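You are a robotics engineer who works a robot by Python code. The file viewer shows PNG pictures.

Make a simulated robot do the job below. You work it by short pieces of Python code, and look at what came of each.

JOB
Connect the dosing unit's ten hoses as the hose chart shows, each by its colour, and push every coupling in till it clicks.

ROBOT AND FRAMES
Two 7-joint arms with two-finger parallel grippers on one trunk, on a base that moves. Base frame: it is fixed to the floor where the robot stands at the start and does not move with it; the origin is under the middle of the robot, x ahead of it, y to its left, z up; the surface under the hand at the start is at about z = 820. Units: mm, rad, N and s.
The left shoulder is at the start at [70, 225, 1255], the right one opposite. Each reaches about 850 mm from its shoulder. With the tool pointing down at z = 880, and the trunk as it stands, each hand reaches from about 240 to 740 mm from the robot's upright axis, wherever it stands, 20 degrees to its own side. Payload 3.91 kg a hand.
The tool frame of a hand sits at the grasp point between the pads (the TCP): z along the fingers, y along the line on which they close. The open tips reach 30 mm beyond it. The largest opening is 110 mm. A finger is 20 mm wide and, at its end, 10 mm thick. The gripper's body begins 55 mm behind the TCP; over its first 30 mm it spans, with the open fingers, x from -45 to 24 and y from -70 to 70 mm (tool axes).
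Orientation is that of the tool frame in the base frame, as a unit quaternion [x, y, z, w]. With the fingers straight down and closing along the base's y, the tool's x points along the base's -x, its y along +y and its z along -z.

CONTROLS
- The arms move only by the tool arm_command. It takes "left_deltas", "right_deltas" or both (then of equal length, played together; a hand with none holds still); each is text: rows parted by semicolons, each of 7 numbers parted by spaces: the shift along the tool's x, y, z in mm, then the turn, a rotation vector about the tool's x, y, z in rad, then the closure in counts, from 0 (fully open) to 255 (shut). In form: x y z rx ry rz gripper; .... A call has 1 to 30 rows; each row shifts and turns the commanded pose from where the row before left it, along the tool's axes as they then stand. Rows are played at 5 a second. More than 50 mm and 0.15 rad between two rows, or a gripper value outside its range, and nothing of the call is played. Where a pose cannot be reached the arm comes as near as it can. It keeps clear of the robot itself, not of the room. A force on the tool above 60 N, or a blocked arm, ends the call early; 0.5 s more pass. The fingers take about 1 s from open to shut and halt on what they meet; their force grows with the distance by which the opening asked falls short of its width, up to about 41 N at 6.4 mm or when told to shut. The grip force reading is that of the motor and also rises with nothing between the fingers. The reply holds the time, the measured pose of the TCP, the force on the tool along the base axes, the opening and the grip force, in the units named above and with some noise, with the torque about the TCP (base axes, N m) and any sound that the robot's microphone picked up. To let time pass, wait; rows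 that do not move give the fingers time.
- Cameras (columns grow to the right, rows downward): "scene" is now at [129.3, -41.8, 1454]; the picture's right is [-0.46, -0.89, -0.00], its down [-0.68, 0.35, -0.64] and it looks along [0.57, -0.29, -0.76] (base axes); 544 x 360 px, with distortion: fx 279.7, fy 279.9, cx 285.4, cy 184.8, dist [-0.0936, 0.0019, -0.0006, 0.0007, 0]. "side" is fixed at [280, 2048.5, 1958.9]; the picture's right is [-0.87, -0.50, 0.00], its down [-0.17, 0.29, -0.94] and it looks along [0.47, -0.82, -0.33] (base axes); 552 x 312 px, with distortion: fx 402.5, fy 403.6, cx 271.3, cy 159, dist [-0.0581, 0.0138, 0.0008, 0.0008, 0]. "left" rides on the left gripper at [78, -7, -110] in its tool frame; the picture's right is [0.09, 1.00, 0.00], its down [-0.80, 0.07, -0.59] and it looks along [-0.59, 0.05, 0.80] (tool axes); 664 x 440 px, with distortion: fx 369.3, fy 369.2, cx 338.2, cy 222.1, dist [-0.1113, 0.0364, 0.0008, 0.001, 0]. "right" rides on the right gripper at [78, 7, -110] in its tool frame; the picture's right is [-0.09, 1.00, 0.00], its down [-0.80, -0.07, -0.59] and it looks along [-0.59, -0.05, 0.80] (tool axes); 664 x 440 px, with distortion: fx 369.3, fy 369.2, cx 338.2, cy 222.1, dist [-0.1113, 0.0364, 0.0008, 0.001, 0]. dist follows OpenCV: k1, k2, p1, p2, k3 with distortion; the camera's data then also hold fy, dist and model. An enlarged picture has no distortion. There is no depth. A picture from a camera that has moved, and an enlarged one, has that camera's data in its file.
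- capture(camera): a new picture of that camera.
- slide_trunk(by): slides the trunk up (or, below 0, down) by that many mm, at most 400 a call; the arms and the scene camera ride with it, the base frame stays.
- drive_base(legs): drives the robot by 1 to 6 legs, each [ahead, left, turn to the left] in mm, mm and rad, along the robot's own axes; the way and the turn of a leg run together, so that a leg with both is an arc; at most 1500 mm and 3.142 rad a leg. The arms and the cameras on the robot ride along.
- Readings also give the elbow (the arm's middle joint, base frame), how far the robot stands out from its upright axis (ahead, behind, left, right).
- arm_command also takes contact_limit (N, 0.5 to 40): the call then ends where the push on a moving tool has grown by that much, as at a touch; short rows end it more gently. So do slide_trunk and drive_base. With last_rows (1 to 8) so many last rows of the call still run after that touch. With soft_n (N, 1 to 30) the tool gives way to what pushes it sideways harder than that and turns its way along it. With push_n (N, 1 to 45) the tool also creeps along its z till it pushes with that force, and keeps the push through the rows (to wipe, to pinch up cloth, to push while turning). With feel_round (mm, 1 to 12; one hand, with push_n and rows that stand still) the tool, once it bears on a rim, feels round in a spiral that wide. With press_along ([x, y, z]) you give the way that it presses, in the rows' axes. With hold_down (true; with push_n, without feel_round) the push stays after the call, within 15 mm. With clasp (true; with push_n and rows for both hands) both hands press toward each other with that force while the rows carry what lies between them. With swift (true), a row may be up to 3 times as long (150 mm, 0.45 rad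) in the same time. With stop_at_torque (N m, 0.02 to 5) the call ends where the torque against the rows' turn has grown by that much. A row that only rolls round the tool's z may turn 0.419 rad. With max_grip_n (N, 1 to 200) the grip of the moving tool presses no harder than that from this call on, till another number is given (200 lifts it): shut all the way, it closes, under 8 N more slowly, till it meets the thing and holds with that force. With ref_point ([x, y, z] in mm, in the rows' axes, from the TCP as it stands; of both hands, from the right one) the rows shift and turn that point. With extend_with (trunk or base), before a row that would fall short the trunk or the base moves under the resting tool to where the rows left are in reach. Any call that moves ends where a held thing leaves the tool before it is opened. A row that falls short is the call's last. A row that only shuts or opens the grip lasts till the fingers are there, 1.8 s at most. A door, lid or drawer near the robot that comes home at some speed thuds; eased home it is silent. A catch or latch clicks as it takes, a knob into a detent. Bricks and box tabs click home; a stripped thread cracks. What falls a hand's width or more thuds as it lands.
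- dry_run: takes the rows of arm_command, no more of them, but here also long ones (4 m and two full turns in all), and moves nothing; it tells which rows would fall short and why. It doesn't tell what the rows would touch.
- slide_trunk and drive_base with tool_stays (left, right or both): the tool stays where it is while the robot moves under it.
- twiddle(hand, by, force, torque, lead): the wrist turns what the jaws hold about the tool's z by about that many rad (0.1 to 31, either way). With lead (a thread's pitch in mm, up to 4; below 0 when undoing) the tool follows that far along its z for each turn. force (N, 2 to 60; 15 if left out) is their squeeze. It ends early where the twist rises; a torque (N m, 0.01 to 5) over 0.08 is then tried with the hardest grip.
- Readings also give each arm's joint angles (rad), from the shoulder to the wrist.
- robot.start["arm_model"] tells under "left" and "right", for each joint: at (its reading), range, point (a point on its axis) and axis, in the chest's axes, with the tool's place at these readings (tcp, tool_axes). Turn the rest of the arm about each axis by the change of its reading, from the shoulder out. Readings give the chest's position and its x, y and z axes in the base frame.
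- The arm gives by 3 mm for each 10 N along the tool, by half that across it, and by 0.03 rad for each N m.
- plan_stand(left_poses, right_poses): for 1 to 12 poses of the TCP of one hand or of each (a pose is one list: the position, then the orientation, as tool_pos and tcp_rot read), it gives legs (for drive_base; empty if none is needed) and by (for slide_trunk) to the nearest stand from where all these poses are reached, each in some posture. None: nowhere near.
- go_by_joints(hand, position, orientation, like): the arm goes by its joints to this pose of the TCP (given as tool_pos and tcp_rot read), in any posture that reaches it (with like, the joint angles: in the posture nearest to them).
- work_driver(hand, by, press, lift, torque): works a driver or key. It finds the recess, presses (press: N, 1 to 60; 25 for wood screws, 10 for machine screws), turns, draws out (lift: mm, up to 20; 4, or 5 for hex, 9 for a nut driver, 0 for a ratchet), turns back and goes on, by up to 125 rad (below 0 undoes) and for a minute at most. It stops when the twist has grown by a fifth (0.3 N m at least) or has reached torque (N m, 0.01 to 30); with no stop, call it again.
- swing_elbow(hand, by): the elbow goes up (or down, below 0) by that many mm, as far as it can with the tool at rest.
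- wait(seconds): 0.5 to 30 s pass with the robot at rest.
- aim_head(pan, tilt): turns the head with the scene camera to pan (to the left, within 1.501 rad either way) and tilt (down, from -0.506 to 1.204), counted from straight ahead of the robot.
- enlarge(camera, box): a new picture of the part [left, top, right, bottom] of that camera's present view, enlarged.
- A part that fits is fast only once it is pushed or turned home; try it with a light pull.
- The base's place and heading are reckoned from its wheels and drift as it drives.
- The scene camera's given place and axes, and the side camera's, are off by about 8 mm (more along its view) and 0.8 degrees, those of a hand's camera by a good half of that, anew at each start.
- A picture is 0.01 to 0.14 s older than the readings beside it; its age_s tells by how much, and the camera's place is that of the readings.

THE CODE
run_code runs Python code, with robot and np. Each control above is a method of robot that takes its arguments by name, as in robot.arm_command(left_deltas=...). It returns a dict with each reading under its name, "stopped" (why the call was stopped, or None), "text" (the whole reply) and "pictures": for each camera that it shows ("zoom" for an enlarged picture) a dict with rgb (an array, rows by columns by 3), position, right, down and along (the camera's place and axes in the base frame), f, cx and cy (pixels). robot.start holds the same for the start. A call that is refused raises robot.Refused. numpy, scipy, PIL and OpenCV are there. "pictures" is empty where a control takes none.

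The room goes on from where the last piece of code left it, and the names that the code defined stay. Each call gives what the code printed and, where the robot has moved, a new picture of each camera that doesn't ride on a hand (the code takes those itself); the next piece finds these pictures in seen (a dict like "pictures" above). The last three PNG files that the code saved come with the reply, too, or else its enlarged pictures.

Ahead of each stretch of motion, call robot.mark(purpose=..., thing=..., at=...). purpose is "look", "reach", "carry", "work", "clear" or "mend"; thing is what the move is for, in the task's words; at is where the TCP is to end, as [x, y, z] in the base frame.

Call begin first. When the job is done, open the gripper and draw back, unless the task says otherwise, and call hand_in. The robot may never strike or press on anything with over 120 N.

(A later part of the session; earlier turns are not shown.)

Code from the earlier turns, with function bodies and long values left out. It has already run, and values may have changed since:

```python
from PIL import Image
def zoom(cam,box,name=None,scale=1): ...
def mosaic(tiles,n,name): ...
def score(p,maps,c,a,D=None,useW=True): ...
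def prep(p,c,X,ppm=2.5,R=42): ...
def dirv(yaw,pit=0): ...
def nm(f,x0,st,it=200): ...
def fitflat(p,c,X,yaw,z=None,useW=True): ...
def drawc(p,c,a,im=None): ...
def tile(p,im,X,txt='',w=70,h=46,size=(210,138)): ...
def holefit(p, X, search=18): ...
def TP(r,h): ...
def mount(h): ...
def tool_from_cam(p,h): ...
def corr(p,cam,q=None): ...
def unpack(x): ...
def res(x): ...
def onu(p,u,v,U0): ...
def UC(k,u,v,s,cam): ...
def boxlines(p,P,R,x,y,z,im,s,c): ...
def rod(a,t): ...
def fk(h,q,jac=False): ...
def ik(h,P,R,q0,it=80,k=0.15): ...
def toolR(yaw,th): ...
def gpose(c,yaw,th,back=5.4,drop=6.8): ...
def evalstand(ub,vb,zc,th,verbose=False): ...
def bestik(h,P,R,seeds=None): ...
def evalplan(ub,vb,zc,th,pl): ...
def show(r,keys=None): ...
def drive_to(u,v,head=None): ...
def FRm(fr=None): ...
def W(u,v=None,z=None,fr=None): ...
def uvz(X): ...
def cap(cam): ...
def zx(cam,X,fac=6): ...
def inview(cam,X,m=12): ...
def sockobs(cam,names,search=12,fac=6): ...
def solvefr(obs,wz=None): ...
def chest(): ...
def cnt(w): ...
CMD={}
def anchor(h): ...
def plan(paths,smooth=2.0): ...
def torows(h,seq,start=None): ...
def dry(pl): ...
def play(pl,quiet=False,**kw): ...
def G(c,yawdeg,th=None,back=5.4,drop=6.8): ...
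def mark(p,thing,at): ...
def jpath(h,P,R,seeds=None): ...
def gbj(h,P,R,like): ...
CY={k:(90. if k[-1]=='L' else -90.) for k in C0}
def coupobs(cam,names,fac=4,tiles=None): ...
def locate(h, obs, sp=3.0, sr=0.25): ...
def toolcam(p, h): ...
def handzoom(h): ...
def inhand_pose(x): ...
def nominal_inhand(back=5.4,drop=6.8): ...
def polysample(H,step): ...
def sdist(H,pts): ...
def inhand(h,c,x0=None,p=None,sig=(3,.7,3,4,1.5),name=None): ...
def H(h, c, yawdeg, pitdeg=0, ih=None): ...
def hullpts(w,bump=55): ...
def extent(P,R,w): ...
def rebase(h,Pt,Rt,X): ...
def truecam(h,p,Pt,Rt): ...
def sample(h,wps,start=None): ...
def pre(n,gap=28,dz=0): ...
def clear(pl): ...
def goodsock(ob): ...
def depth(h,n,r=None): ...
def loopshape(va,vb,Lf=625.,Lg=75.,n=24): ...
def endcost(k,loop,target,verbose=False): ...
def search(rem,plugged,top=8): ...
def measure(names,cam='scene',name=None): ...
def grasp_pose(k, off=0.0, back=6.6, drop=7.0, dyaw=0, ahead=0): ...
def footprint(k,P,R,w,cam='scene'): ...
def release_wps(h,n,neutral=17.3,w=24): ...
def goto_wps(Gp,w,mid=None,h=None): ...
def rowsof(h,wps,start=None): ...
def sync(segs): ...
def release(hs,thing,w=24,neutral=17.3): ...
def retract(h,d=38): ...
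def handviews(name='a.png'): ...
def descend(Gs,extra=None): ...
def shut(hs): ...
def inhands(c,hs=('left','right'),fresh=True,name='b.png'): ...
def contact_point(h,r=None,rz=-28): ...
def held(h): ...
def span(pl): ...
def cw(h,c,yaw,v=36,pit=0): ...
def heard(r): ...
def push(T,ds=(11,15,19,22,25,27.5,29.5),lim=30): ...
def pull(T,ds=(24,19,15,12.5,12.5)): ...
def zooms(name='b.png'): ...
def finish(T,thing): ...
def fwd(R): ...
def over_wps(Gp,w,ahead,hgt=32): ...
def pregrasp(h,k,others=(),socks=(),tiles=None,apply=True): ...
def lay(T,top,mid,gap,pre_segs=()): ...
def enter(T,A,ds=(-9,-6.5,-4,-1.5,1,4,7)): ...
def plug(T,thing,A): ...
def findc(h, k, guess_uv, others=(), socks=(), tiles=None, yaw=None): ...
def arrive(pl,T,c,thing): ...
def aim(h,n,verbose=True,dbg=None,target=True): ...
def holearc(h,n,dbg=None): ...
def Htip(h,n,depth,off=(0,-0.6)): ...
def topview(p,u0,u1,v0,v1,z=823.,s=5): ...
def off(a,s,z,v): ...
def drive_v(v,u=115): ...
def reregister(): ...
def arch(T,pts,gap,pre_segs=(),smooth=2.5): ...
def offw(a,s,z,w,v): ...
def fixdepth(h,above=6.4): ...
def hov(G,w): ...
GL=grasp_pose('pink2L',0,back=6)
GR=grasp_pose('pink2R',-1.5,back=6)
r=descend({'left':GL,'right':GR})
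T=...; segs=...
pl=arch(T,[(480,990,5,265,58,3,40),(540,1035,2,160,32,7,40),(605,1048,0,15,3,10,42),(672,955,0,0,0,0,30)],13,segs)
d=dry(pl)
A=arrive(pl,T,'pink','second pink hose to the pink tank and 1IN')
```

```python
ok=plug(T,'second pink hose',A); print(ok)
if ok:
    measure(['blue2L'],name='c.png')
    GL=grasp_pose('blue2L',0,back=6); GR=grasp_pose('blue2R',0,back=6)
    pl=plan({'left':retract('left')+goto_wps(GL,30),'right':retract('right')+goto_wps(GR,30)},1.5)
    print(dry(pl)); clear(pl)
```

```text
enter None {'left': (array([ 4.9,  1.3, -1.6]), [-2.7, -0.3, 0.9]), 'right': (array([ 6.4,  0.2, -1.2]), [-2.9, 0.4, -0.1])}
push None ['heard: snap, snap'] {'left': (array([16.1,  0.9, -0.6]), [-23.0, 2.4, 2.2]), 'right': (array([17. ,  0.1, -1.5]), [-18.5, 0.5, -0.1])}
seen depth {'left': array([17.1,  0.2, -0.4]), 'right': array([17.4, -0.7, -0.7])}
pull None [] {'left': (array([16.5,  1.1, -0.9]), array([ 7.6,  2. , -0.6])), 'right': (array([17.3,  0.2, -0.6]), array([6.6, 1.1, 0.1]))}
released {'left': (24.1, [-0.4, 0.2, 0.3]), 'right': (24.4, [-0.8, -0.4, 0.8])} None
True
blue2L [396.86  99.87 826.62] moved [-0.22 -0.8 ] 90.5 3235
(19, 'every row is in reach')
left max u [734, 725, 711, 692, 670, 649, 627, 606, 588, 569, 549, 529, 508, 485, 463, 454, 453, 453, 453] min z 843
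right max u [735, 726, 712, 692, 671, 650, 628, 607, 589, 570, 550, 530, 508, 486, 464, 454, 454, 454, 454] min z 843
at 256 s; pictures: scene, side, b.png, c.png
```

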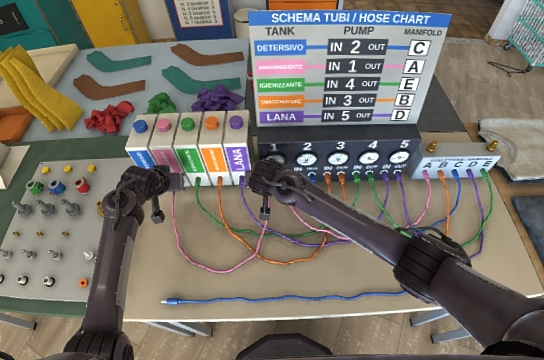

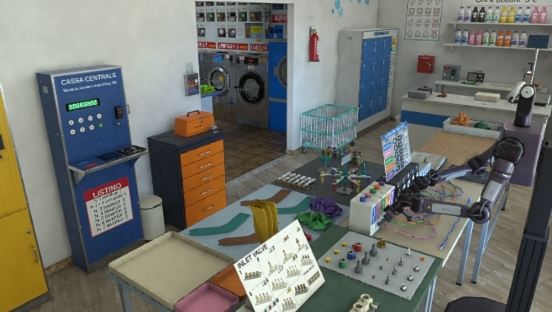

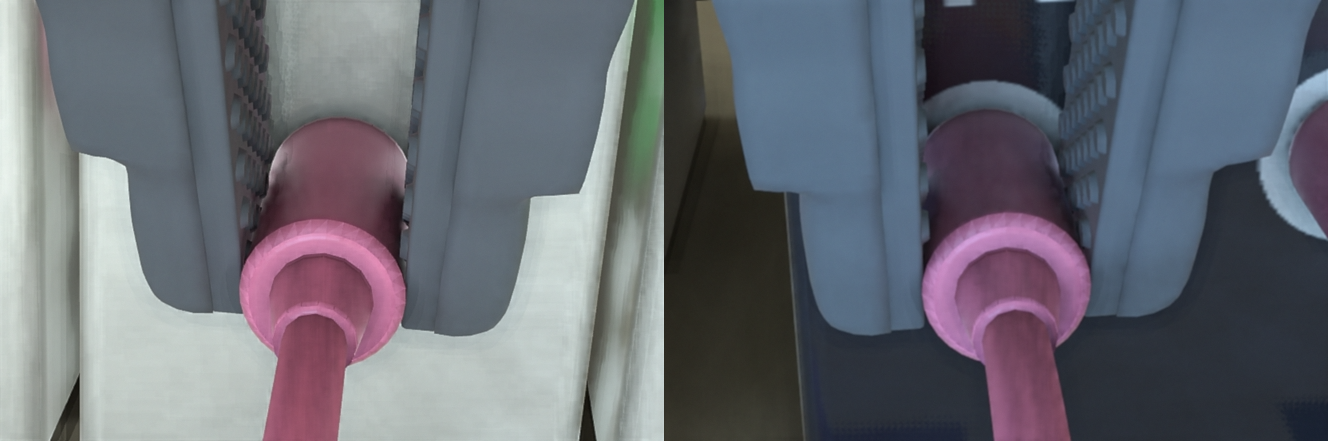

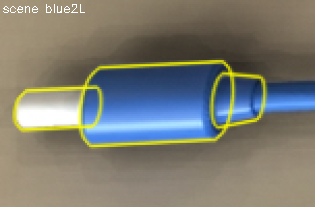

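```python
mark('reach','second blue hose couplings',GL[0]); r=play(pl)
tiles=[]
pregrasp('left','blue2L',[],[],tiles)
pregrasp('right','blue2R',[],[],tiles)
mosaic(tiles,len(tiles),'b.png')
GL=grasp_pose('blue2L',0,back=6); GR=grasp_pose('blue2R',0,back=6)
Image.fromarray(np.hstack([footprint('blue2L',*GL,30,cam='left'),footprint('blue2R',*GR,30,cam='right')])).save('c.png')
```

```text
t 261.2 stopped: None
  left [399.46  67.85 871.9 ] F [0.1, 0.0, 0.1] w 30.5 g 0.0 q [0.243, 0.761, -1.333, 1.918, 0.712, -1.916, 2.079]
  right [ 398.77 -530.62  875.4 ] F [0.9, 0.7, 0.4] w 30.5 g 0.1 q [-0.225, 0.908, -0.777, 1.965, 0.81, -1.674, 1.714]
  ["left joints allow a turn about the tool's z of: [1.745, -1.047]", "right joints allow a turn about the tool's z of: [1.571, -6.109]"]
  err left [ 2.34 -0.94 -0.96] [0.37 0.22 0.09]
  err right [ 0.72 -1.75  2.54] [-0.08  0.29 -0.07]
left blue2L true-cmd [ 1.15  0.15 -0.96] true-reported [-0.06 -0.62 -1.19] rot [-0.02  0.    0.  ] res 0.1 coupling-expected [-0.01  0.16] yaw 90.4 [('blue2L', 2673)] []
right blue2R true-cmd [ 1.59 -0.23  0.92] true-reported [ 0.82  0.4  -0.8 ] rot [ 0.01 -0.01  0.01] res 0.1 coupling-expected [-0.05 -0.11] yaw -90.0 [('blue2R', 2783)] []
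at 261 s; pictures: scene, side, b.png, c.png
```

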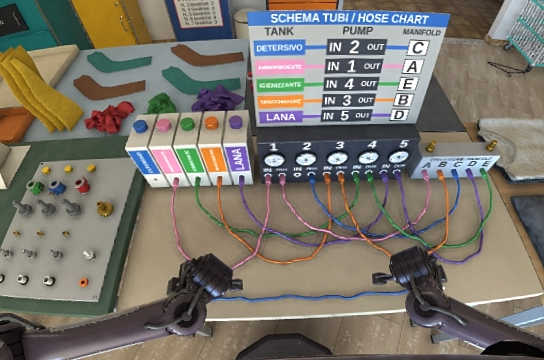

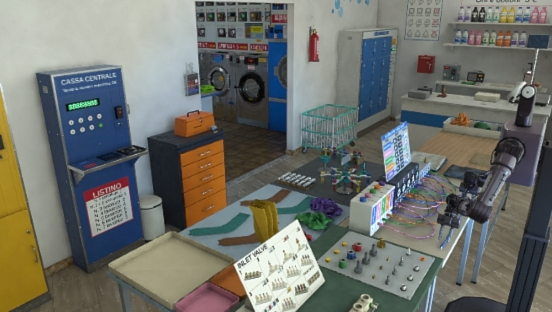

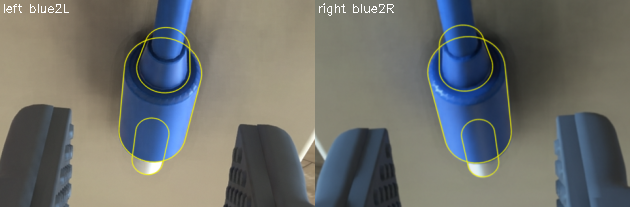

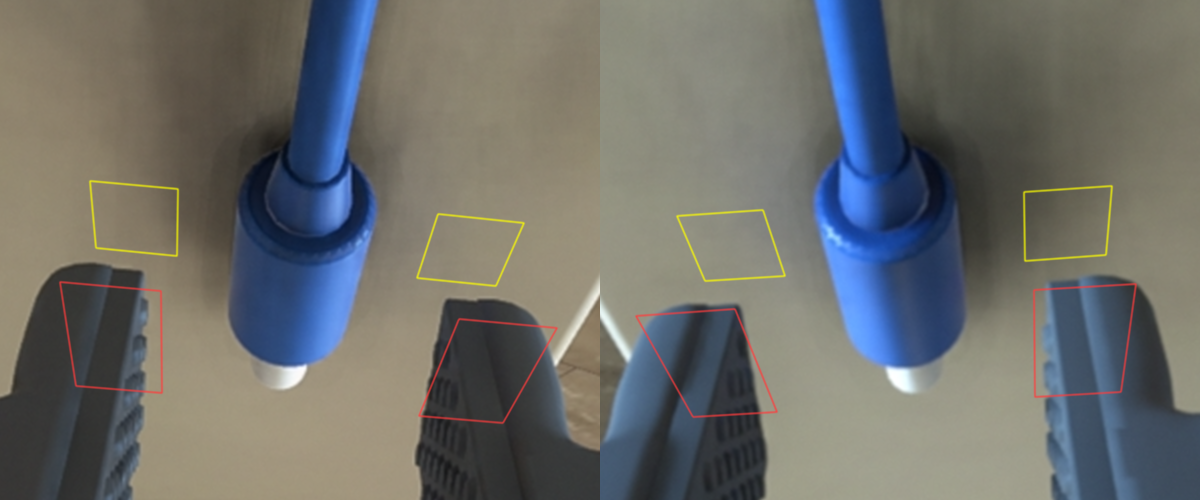

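```python
r=descend({'left':GL,'right':GR})
if max(np.linalg.norm(r[h+'_contact_force']) for h in('left','right'))<8:
    shut(['left','right']); inhands('blue')
    T={'left':'Tblue','right':'2IN'}
    hl,hr=held('left'),held('right'); print(hl,hr)
    segs=[{'left':[cw('left',hl+[0,-1,18],CY['blue2L'],9)],'right':[cw('right',hr+[0,1,18],CY['blue2R'],9)]},
      {'left':[cw('left',hl+[4,2,62],86,26)],'right':[cw('right',hr+[4,12,62],-86,26)]}]
    pl=arch(T,[(455,965,-62,225,60,2,40),(530,1005,-28,115,32,5,40),(605,1010,-3,12,4,7,42),(670,940,0,0,0,0,30)],13,segs); print(dry(pl)); clear(pl); span(pl)
    for h in pl: print(h,[uvz(P).round().astype(int).tolist() for P,R,w in pl[h]])
    E=np.vstack([uvz(P+hullpts(15)@R.T) for P,R,w in pl['left']]); print('max v',E[:,1].max(),'lowest beyond v=245',E[E[:,1]>245][:,2].min())
    Image.fromarray(topview(cap('scene'),330,800,180,560,z=865,s=2)).save('c.png')
```

```text
down {'left': ([-0.3, 1.1, -0.5], array([ 1.3, -0.2,  0.8])), 'right': ([-0.5, 0.9, 1.4], array([-1. , -1.5,  0.9]))}
shut {'left': (14.3, 41.1, [-0.1, 0.1, -0.5]), 'right': (14.4, 41.6, [1.6, -0.4, 2.9])} 264.1
left in hand: ahead of corner 10.0, above corner 4.9, side 0.20, pitch -0.6 yaw -0.6 | edges 66+12 rms 0.40
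right in hand: ahead of corner 7.7, above corner 6.4, side -0.38, pitch -0.1 yaw 0.8 | edges 62+14 rms 0.33
[396.61 103.99 824.53] [ 397.56 -561.8   826.03]
(26, 'every row is in reach')
left max u [453, 453, 453, 453, 456, 463, 473, 477, 476, 491, 509, 527, 544, 562, 579, 596, 613, 631, 650, 667, 679, 687, 694, 700, 704, 706] min z 821
right max u [454, 454, 454, 454, 457, 464, 474, 478, 477, 492, 511, 528, 546, 564, 581, 598, 615, 633, 652, 669, 681, 689, 696, 702, 706, 708] min z 821
span [622, 621, 620, 617, 611, 601, 586, 572, 557, 541, 526, 511, 495, 481, 466, 452, 441, 436, 434, 432, 432, 431, 431, 431, 431, 431]
left [[397, 85, 852], [397, 85, 857], [397, 85, 867], [398, 85, 883], [401, 88, 904], [409, 94, 926], [420, 103, 947], [433, 112, 968], [446, 122, 986], [462, 131, 999], [478, 141, 1009], [495, 151, 1019], [513, 161, 1026], [530, 170, 1030], [548, 179, 1031], [566, 188, 1032], [585, 194, 1026], [604, 197, 1012], [624, 199, 993], [642, 200, 973], [654, 200, 955], [662, 201, 937], [669, 201, 920], [675, 201, 903], [679, 201, 893], [681, 201, 889]]
right [[398, -545, 852], [398, -545, 857], [398, -543, 867], [399, -540, 883], [402, -531, 904], [410, -514, 926], [421, -491, 947], [434, -466, 967], [447, -440, 984], [463, -414, 997], [480, -388, 1008], [497, -361, 1017], [515, -336, 1024], [532, -311, 1028], [550, -287, 1030], [568, -263, 1030], [587, -246, 1024], [606, -237, 1011], [626, -234, 991], [644, -231, 972], [656, -230, 953], [664, -230, 936], [671, -230, 918], [677, -230, 901], [681, -230, 891], [683, -230, 887]]
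max v 256.6093006089091 lowest beyond v=245 921.9547617405627
at 264 s; pictures: scene, side, b.png, c.png
```

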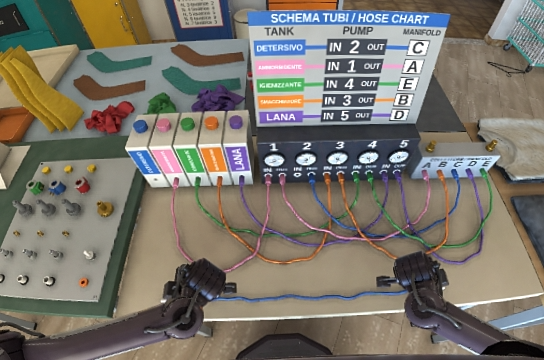

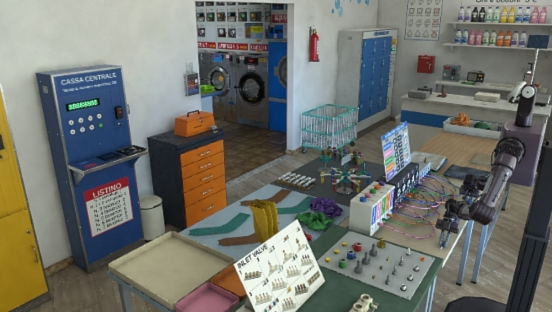

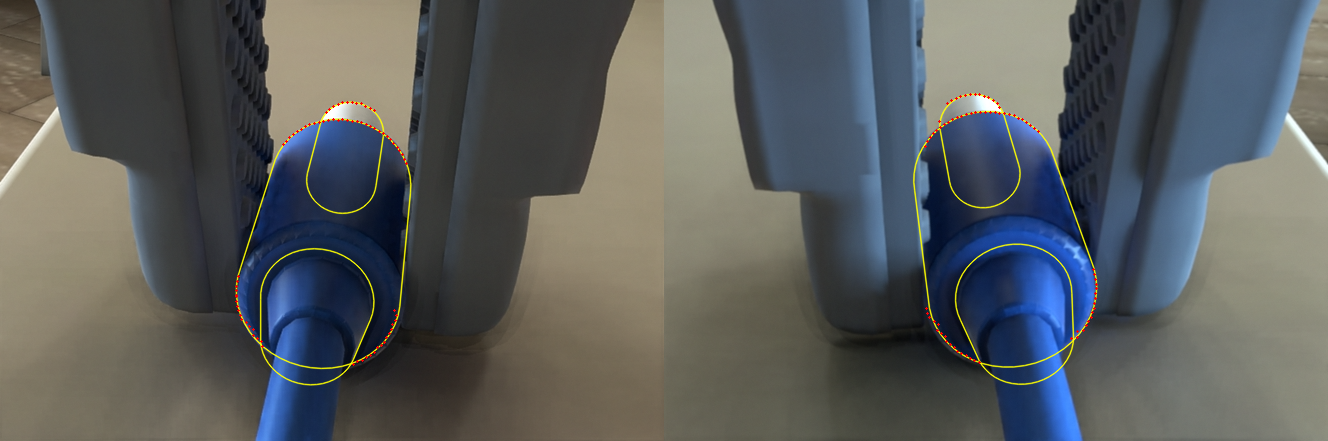

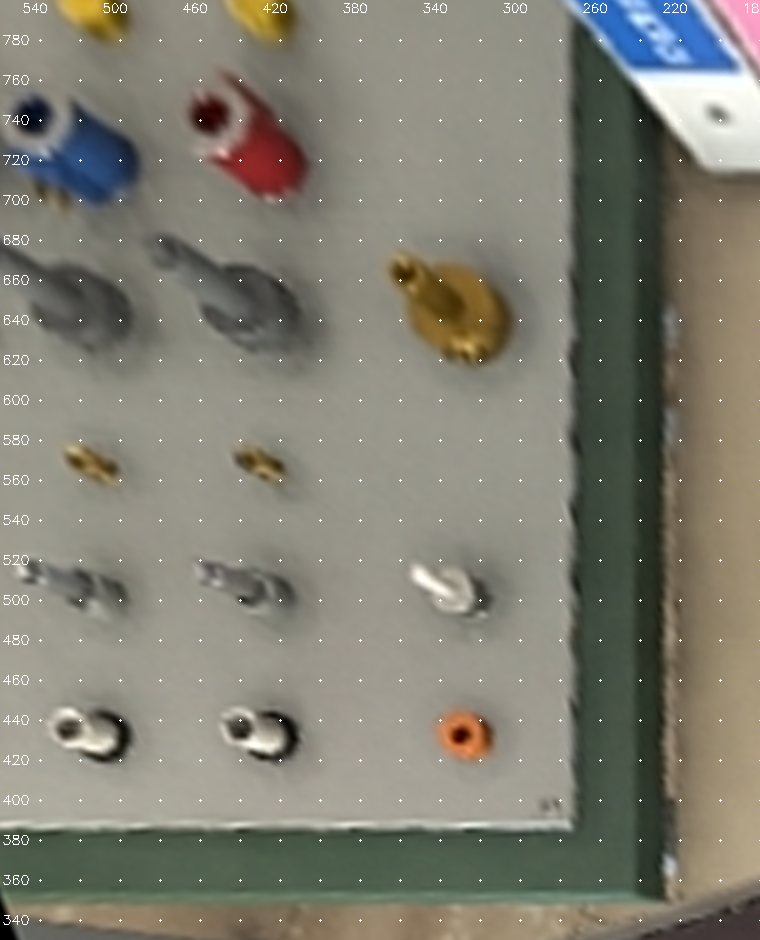

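```python
fixdepth('left',6.4)
hl=held('left')
segs=[{'left':[cw('left',hl+[0,-1,18],CY['blue2L'],9)],'right':[cw('right',hr+[0,1,18],CY['blue2R'],9)]},
      {'left':[cw('left',hl+[4,2,62],86,26)],'right':[cw('right',hr+[4,12,62],-86,26)]}]
pl=arch(T,[(455,965,-62,225,60,2,40),(530,1005,-28,115,32,5,40),(605,1010,-3,12,4,7,42),(670,940,0,0,0,0,30)],14,segs); d=dry(pl); print(d)
if d[1]=='every row is in reach': A=arrive(pl,T,'blue','second blue hose to the blue tank and 2IN')
```

```text
left ahead 7.4 above 6.0
(25, 'every row is in reach')
t 271.1 stopped: None
  left [684.69 198.36 888.8 ] F [-0.9, 0.2, 0.2] w 14.3 g 40.8 q [0.101, 0.182, 0.307, 1.433, -0.517, -0.923, 0.229]
  right [ 680.59 -231.33  888.3 ] F [0.5, 0.2, -0.3] w 14.4 g 40.7 q [0.435, 0.36, -0.932, 1.459, -0.131, -1.063, 1.098]
  ["left joints allow a turn about the tool's z of: [4.538, -1.222]", "right joints allow a turn about the tool's z of: [2.094, -5.934]"]
  err left [ 2.21 -2.36  0.95] [0.04 0.01 0.11]
  err right [-1.28 -1.71  1.01] [-0.   -0.05 -0.03]
left in hand: ahead of corner 9.2, above corner 5.1, side 0.02, pitch -0.7 yaw 0.3 | edges 65+16 rms 0.21
right in hand: ahead of corner 7.7, above corner 6.3, side -0.20, pitch -0.2 yaw -0.3 | edges 65+12 rms 0.50
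left [('Tblue', 251)] arc [251.36   0.92   0.  ] res 0.11 
  tip-hole [-11.85  -0.64  -0.5 ] axis yaw 0.2 pitch -0.1 true-cmd [ 0.35 -0.71  0.53] true-reported [-0.35  1.15 -0.85]
right [('2IN', 216)] arc [215.78   0.94   0.  ] res 0.14 
  tip-hole [-16.27   0.28   0.24] axis yaw -0.3 pitch 0.1 true-cmd [-2.21  0.22  0.34] true-reported [-0.27  2.53 -0.59]
at 271 s; pictures: scene, side, b.png, a.png, c.png
```

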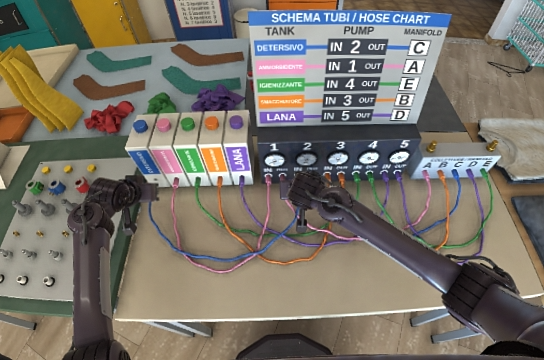

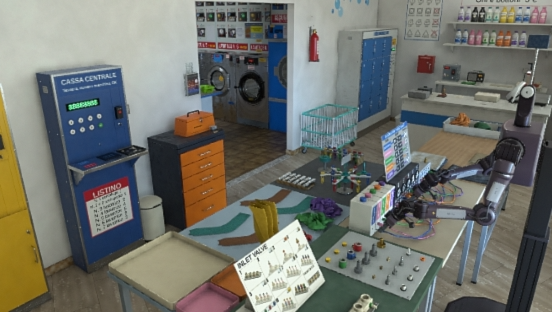

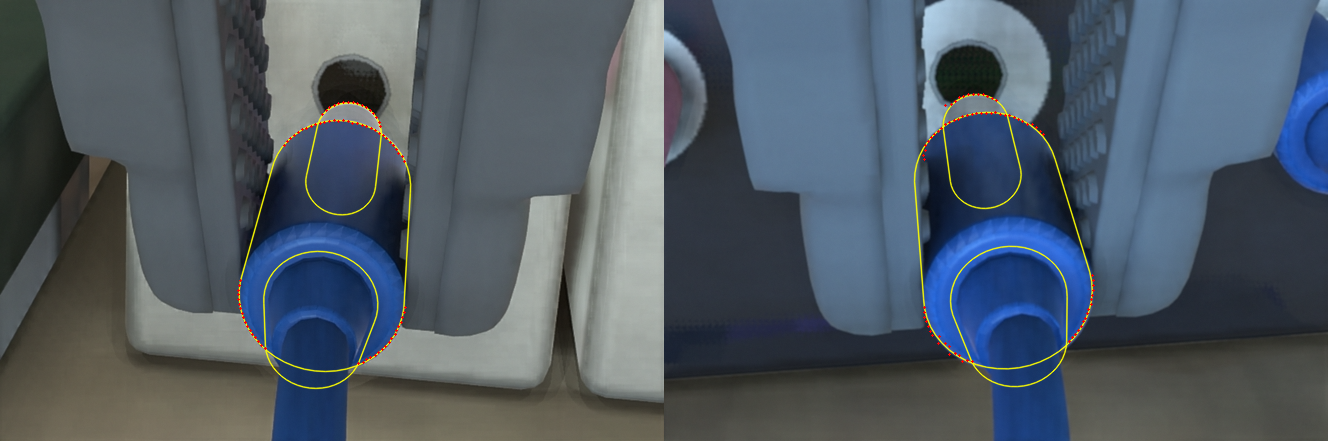

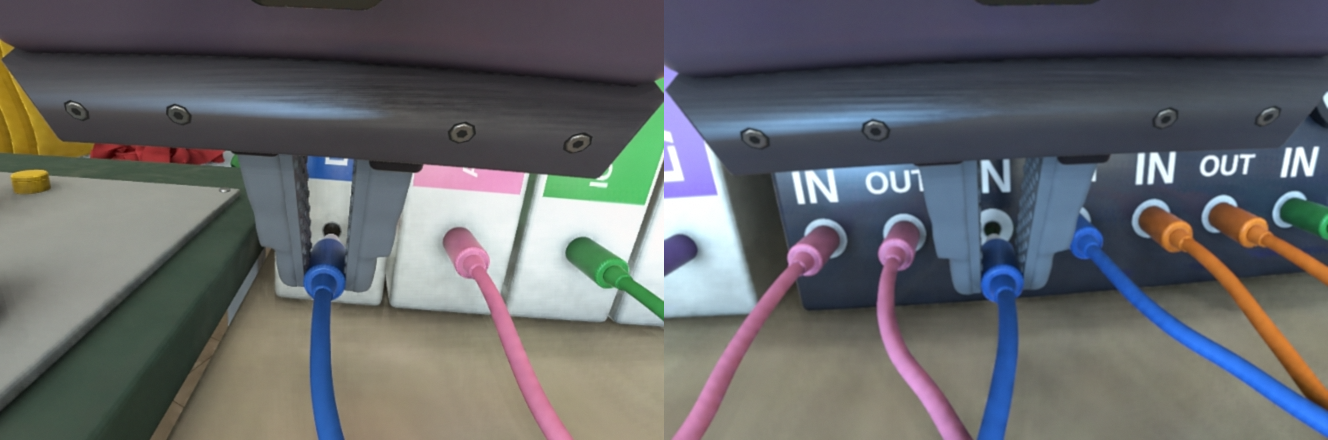

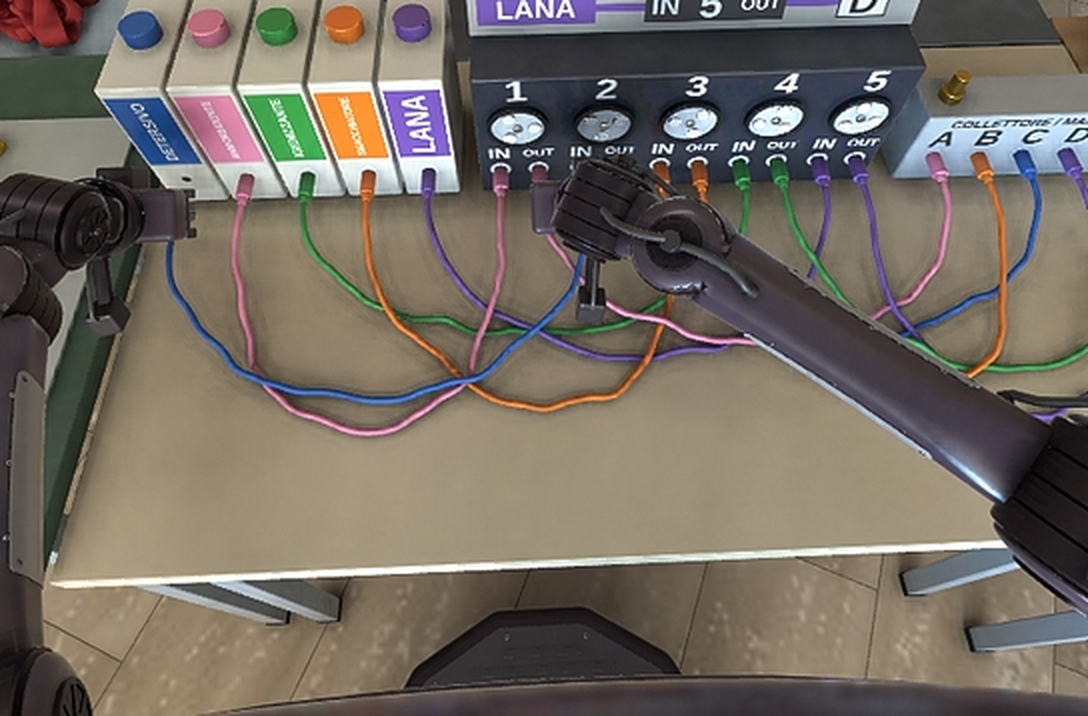

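```python
ok=plug(T,'second blue hose',A); print(ok)
```

```text
enter None {'left': (array([6.9, 1. , 0.2]), [0.0, 0.5, -1.3]), 'right': (array([ 6.1, -0.8,  0.5]), [-1.6, -0.5, 1.1])}
push None ['heard: snap, snap'] {'left': (array([18.8,  0.6,  0.1]), [-17.6, 1.2, -1.0]), 'right': (array([17.3, -0.8, -1.8]), [-18.4, -1.1, 1.6])}
seen depth {'left': array([17.4, -1.4, -1.5]), 'right': array([20.5, -2. , -0.4])}
pull None [] {'left': (array([19.4,  0.4,  0.5]), array([ 7.8,  0.1, -2.3])), 'right': (array([17.3, -0.8, -1.6]), array([ 7.2,  0.6, -1.6]))}
released {'left': (24.1, [0.4, 0.4, -0.9]), 'right': (24.5, [-0.5, 0.6, 0.6])} None
True
at 277 s; pictures: scene, side, b.png
```

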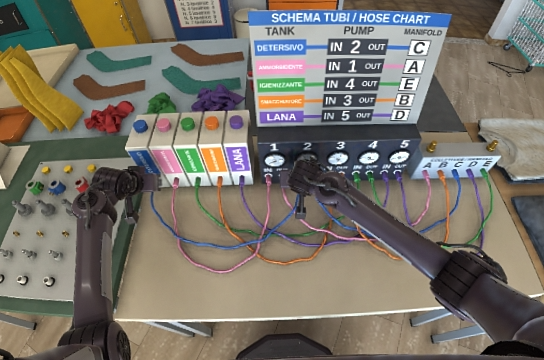

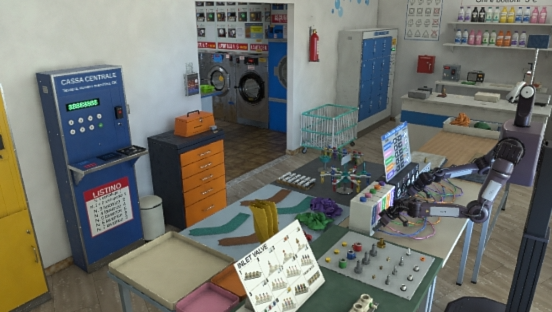

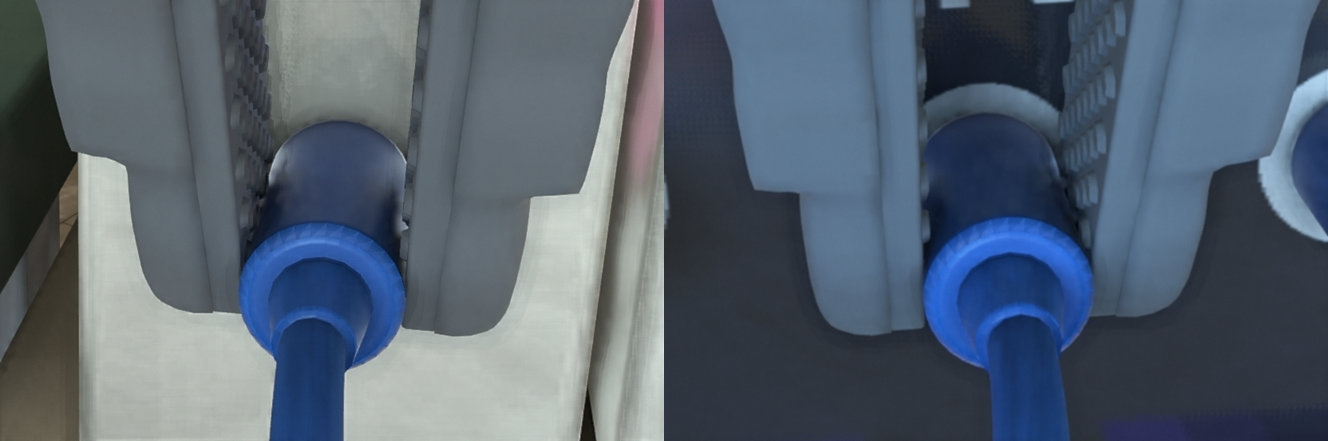

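```python
pl=plan({'left':retract('left')+[(W(np.array([500.,160,985])),CMD['left'][1],100,40)],
         'right':retract('right')+[(W(np.array([500.,-440,985])),CMD['right'][1],100,40)]},1.5)
d=dry(pl); print(d); clear(pl)
print({h:[(uvz(P).round().astype(int).tolist(),round(w)) for P,R,w in pl[h]] for h in pl})
if d[1]=='every row is in reach':
    mark('clear','hands back from the dosing unit',pl['left'][-1][0]); r=play(pl)
    cap('scene'); zoom('scene',[115,100,300,222],'a.png',2); zoom('scene',[250,110,420,222],'b.png',2); zoom('scene',[390,125,520,211],'c.png',2)
```

```text
(11, 'every row is in reach')
left max u [734, 727, 718, 699, 671, 643, 615, 587, 560, 534, 525] min z 862
right max u [735, 725, 710, 685, 660, 634, 608, 583, 557, 534, 525] min z 862
{'left': [([710, 201, 892], 24), ([702, 201, 903], 24), ([693, 200, 915], 25), ([674, 197, 925], 31), ([646, 191, 935], 42), ([618, 185, 944], 53), ([590, 179, 954], 64), ([563, 173, 964], 75), ([535, 167, 973], 86), ([510, 162, 982], 96), ([500, 160, 985], 100)], 'right': [([710, -230, 892], 24), ([700, -230, 906], 24), ([685, -239, 919], 27), ([661, -264, 929], 36), ([635, -292, 938], 47), ([609, -321, 947], 57), ([583, -349, 956], 67), ([558, -377, 965], 77), ([532, -405, 974], 87), ([509, -430, 982], 97), ([500, -440, 985], 100)]}
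t 280.4 stopped: None
  left [500.92 158.44 986.9 ] F [-0.3, -0.3, 0.5] w 100.5 g 0.1 q [-0.297, -0.127, 0.674, 2.215, -1.223, -1.096, 0.634]
  right [ 500.33 -442.75  983.9 ] F [0.3, 0.0, -0.2] w 100.3 g 0.0 q [-0.579, 1.023, 0.014, 2.321, -0.545, -0.883, 1.435]
  ["left joints allow a turn about the tool's z of: [4.538, -0.175]", "right joints allow a turn about the tool's z of: [2.618, -4.712]"]
  err left [ 0.92 -1.56  1.9 ] [ 0.22 -0.03  0.07]
  err right [ 0.33 -2.75 -1.1 ] [ 0.27 -0.08 -0.34]
at 280 s; pictures: scene, side, a.png, b.png, c.png
```

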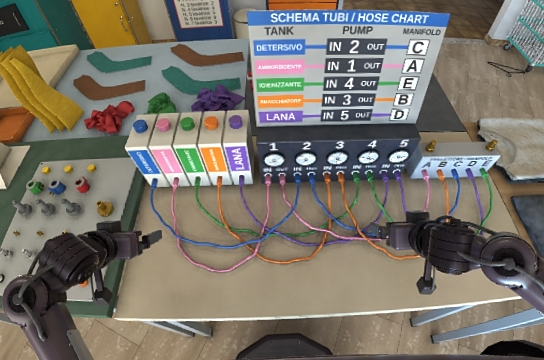

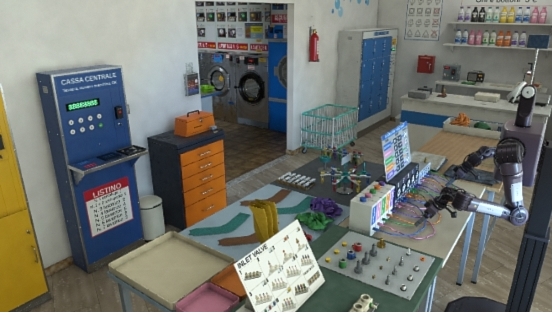

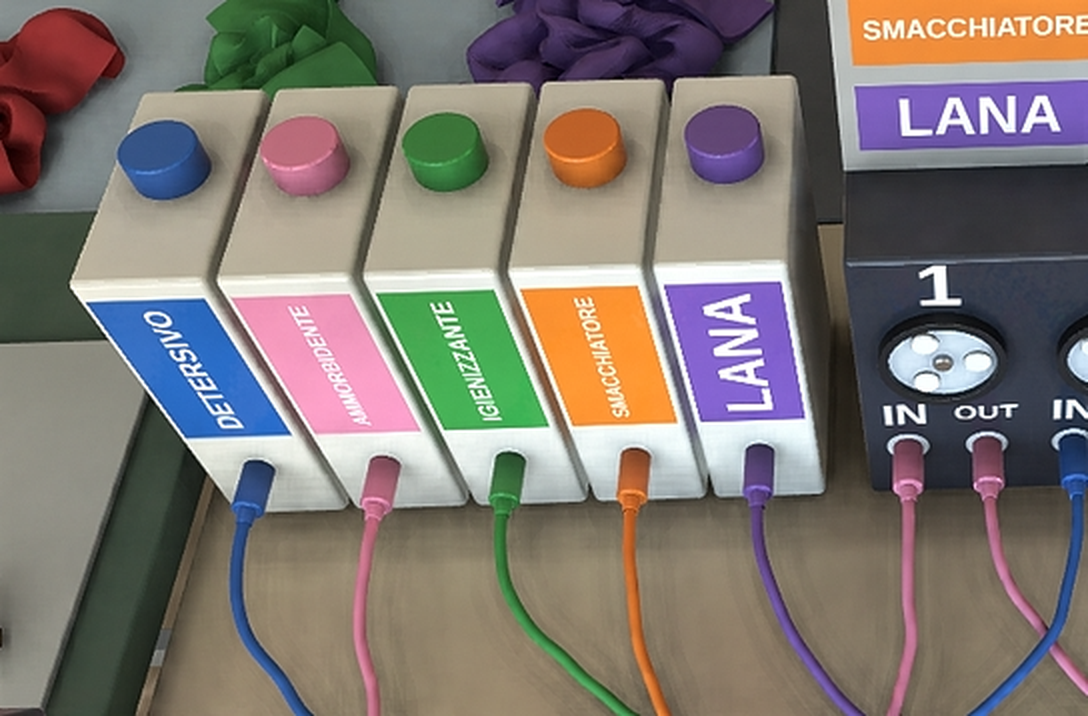

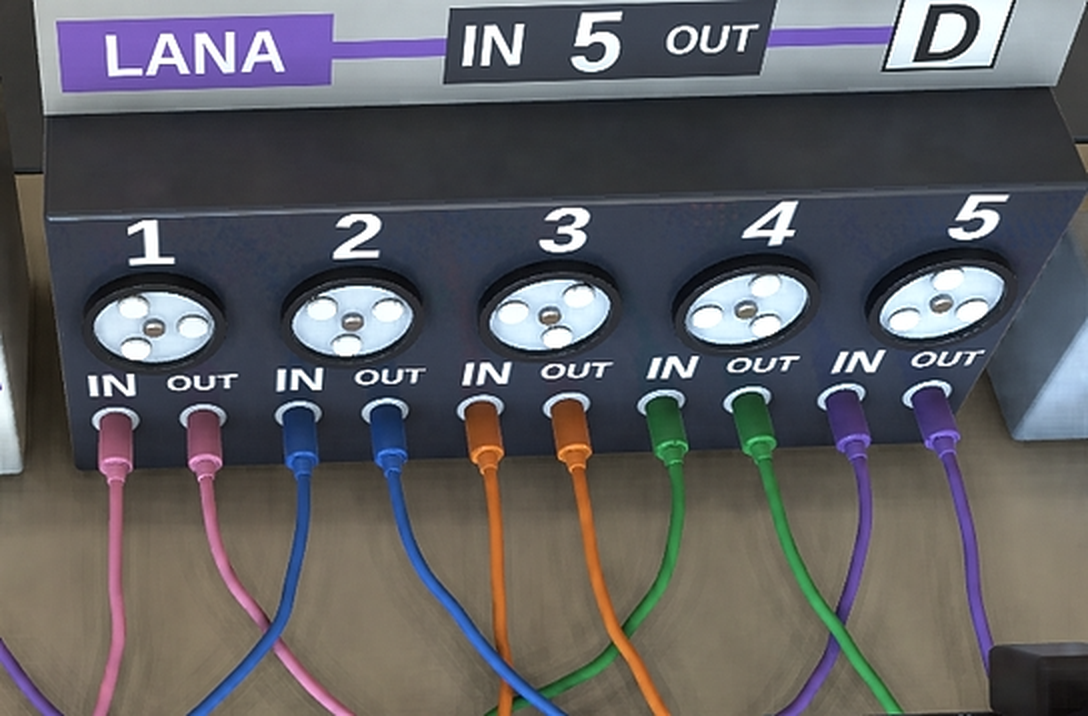

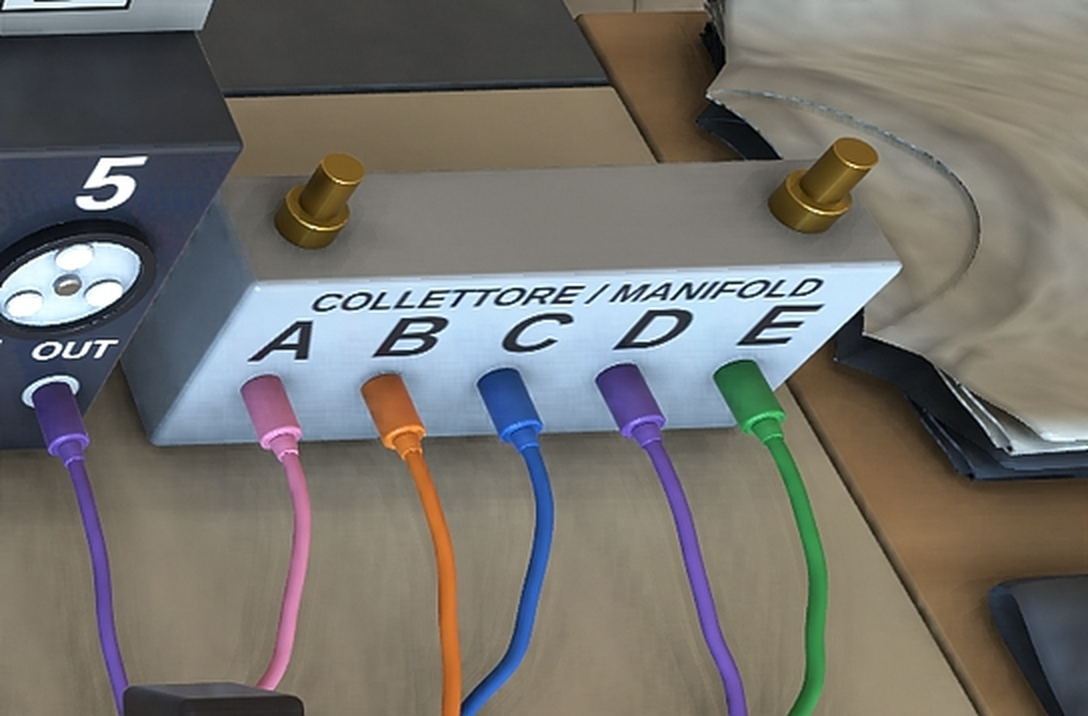

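Request:
hand_in()

```text
Handed in.
```

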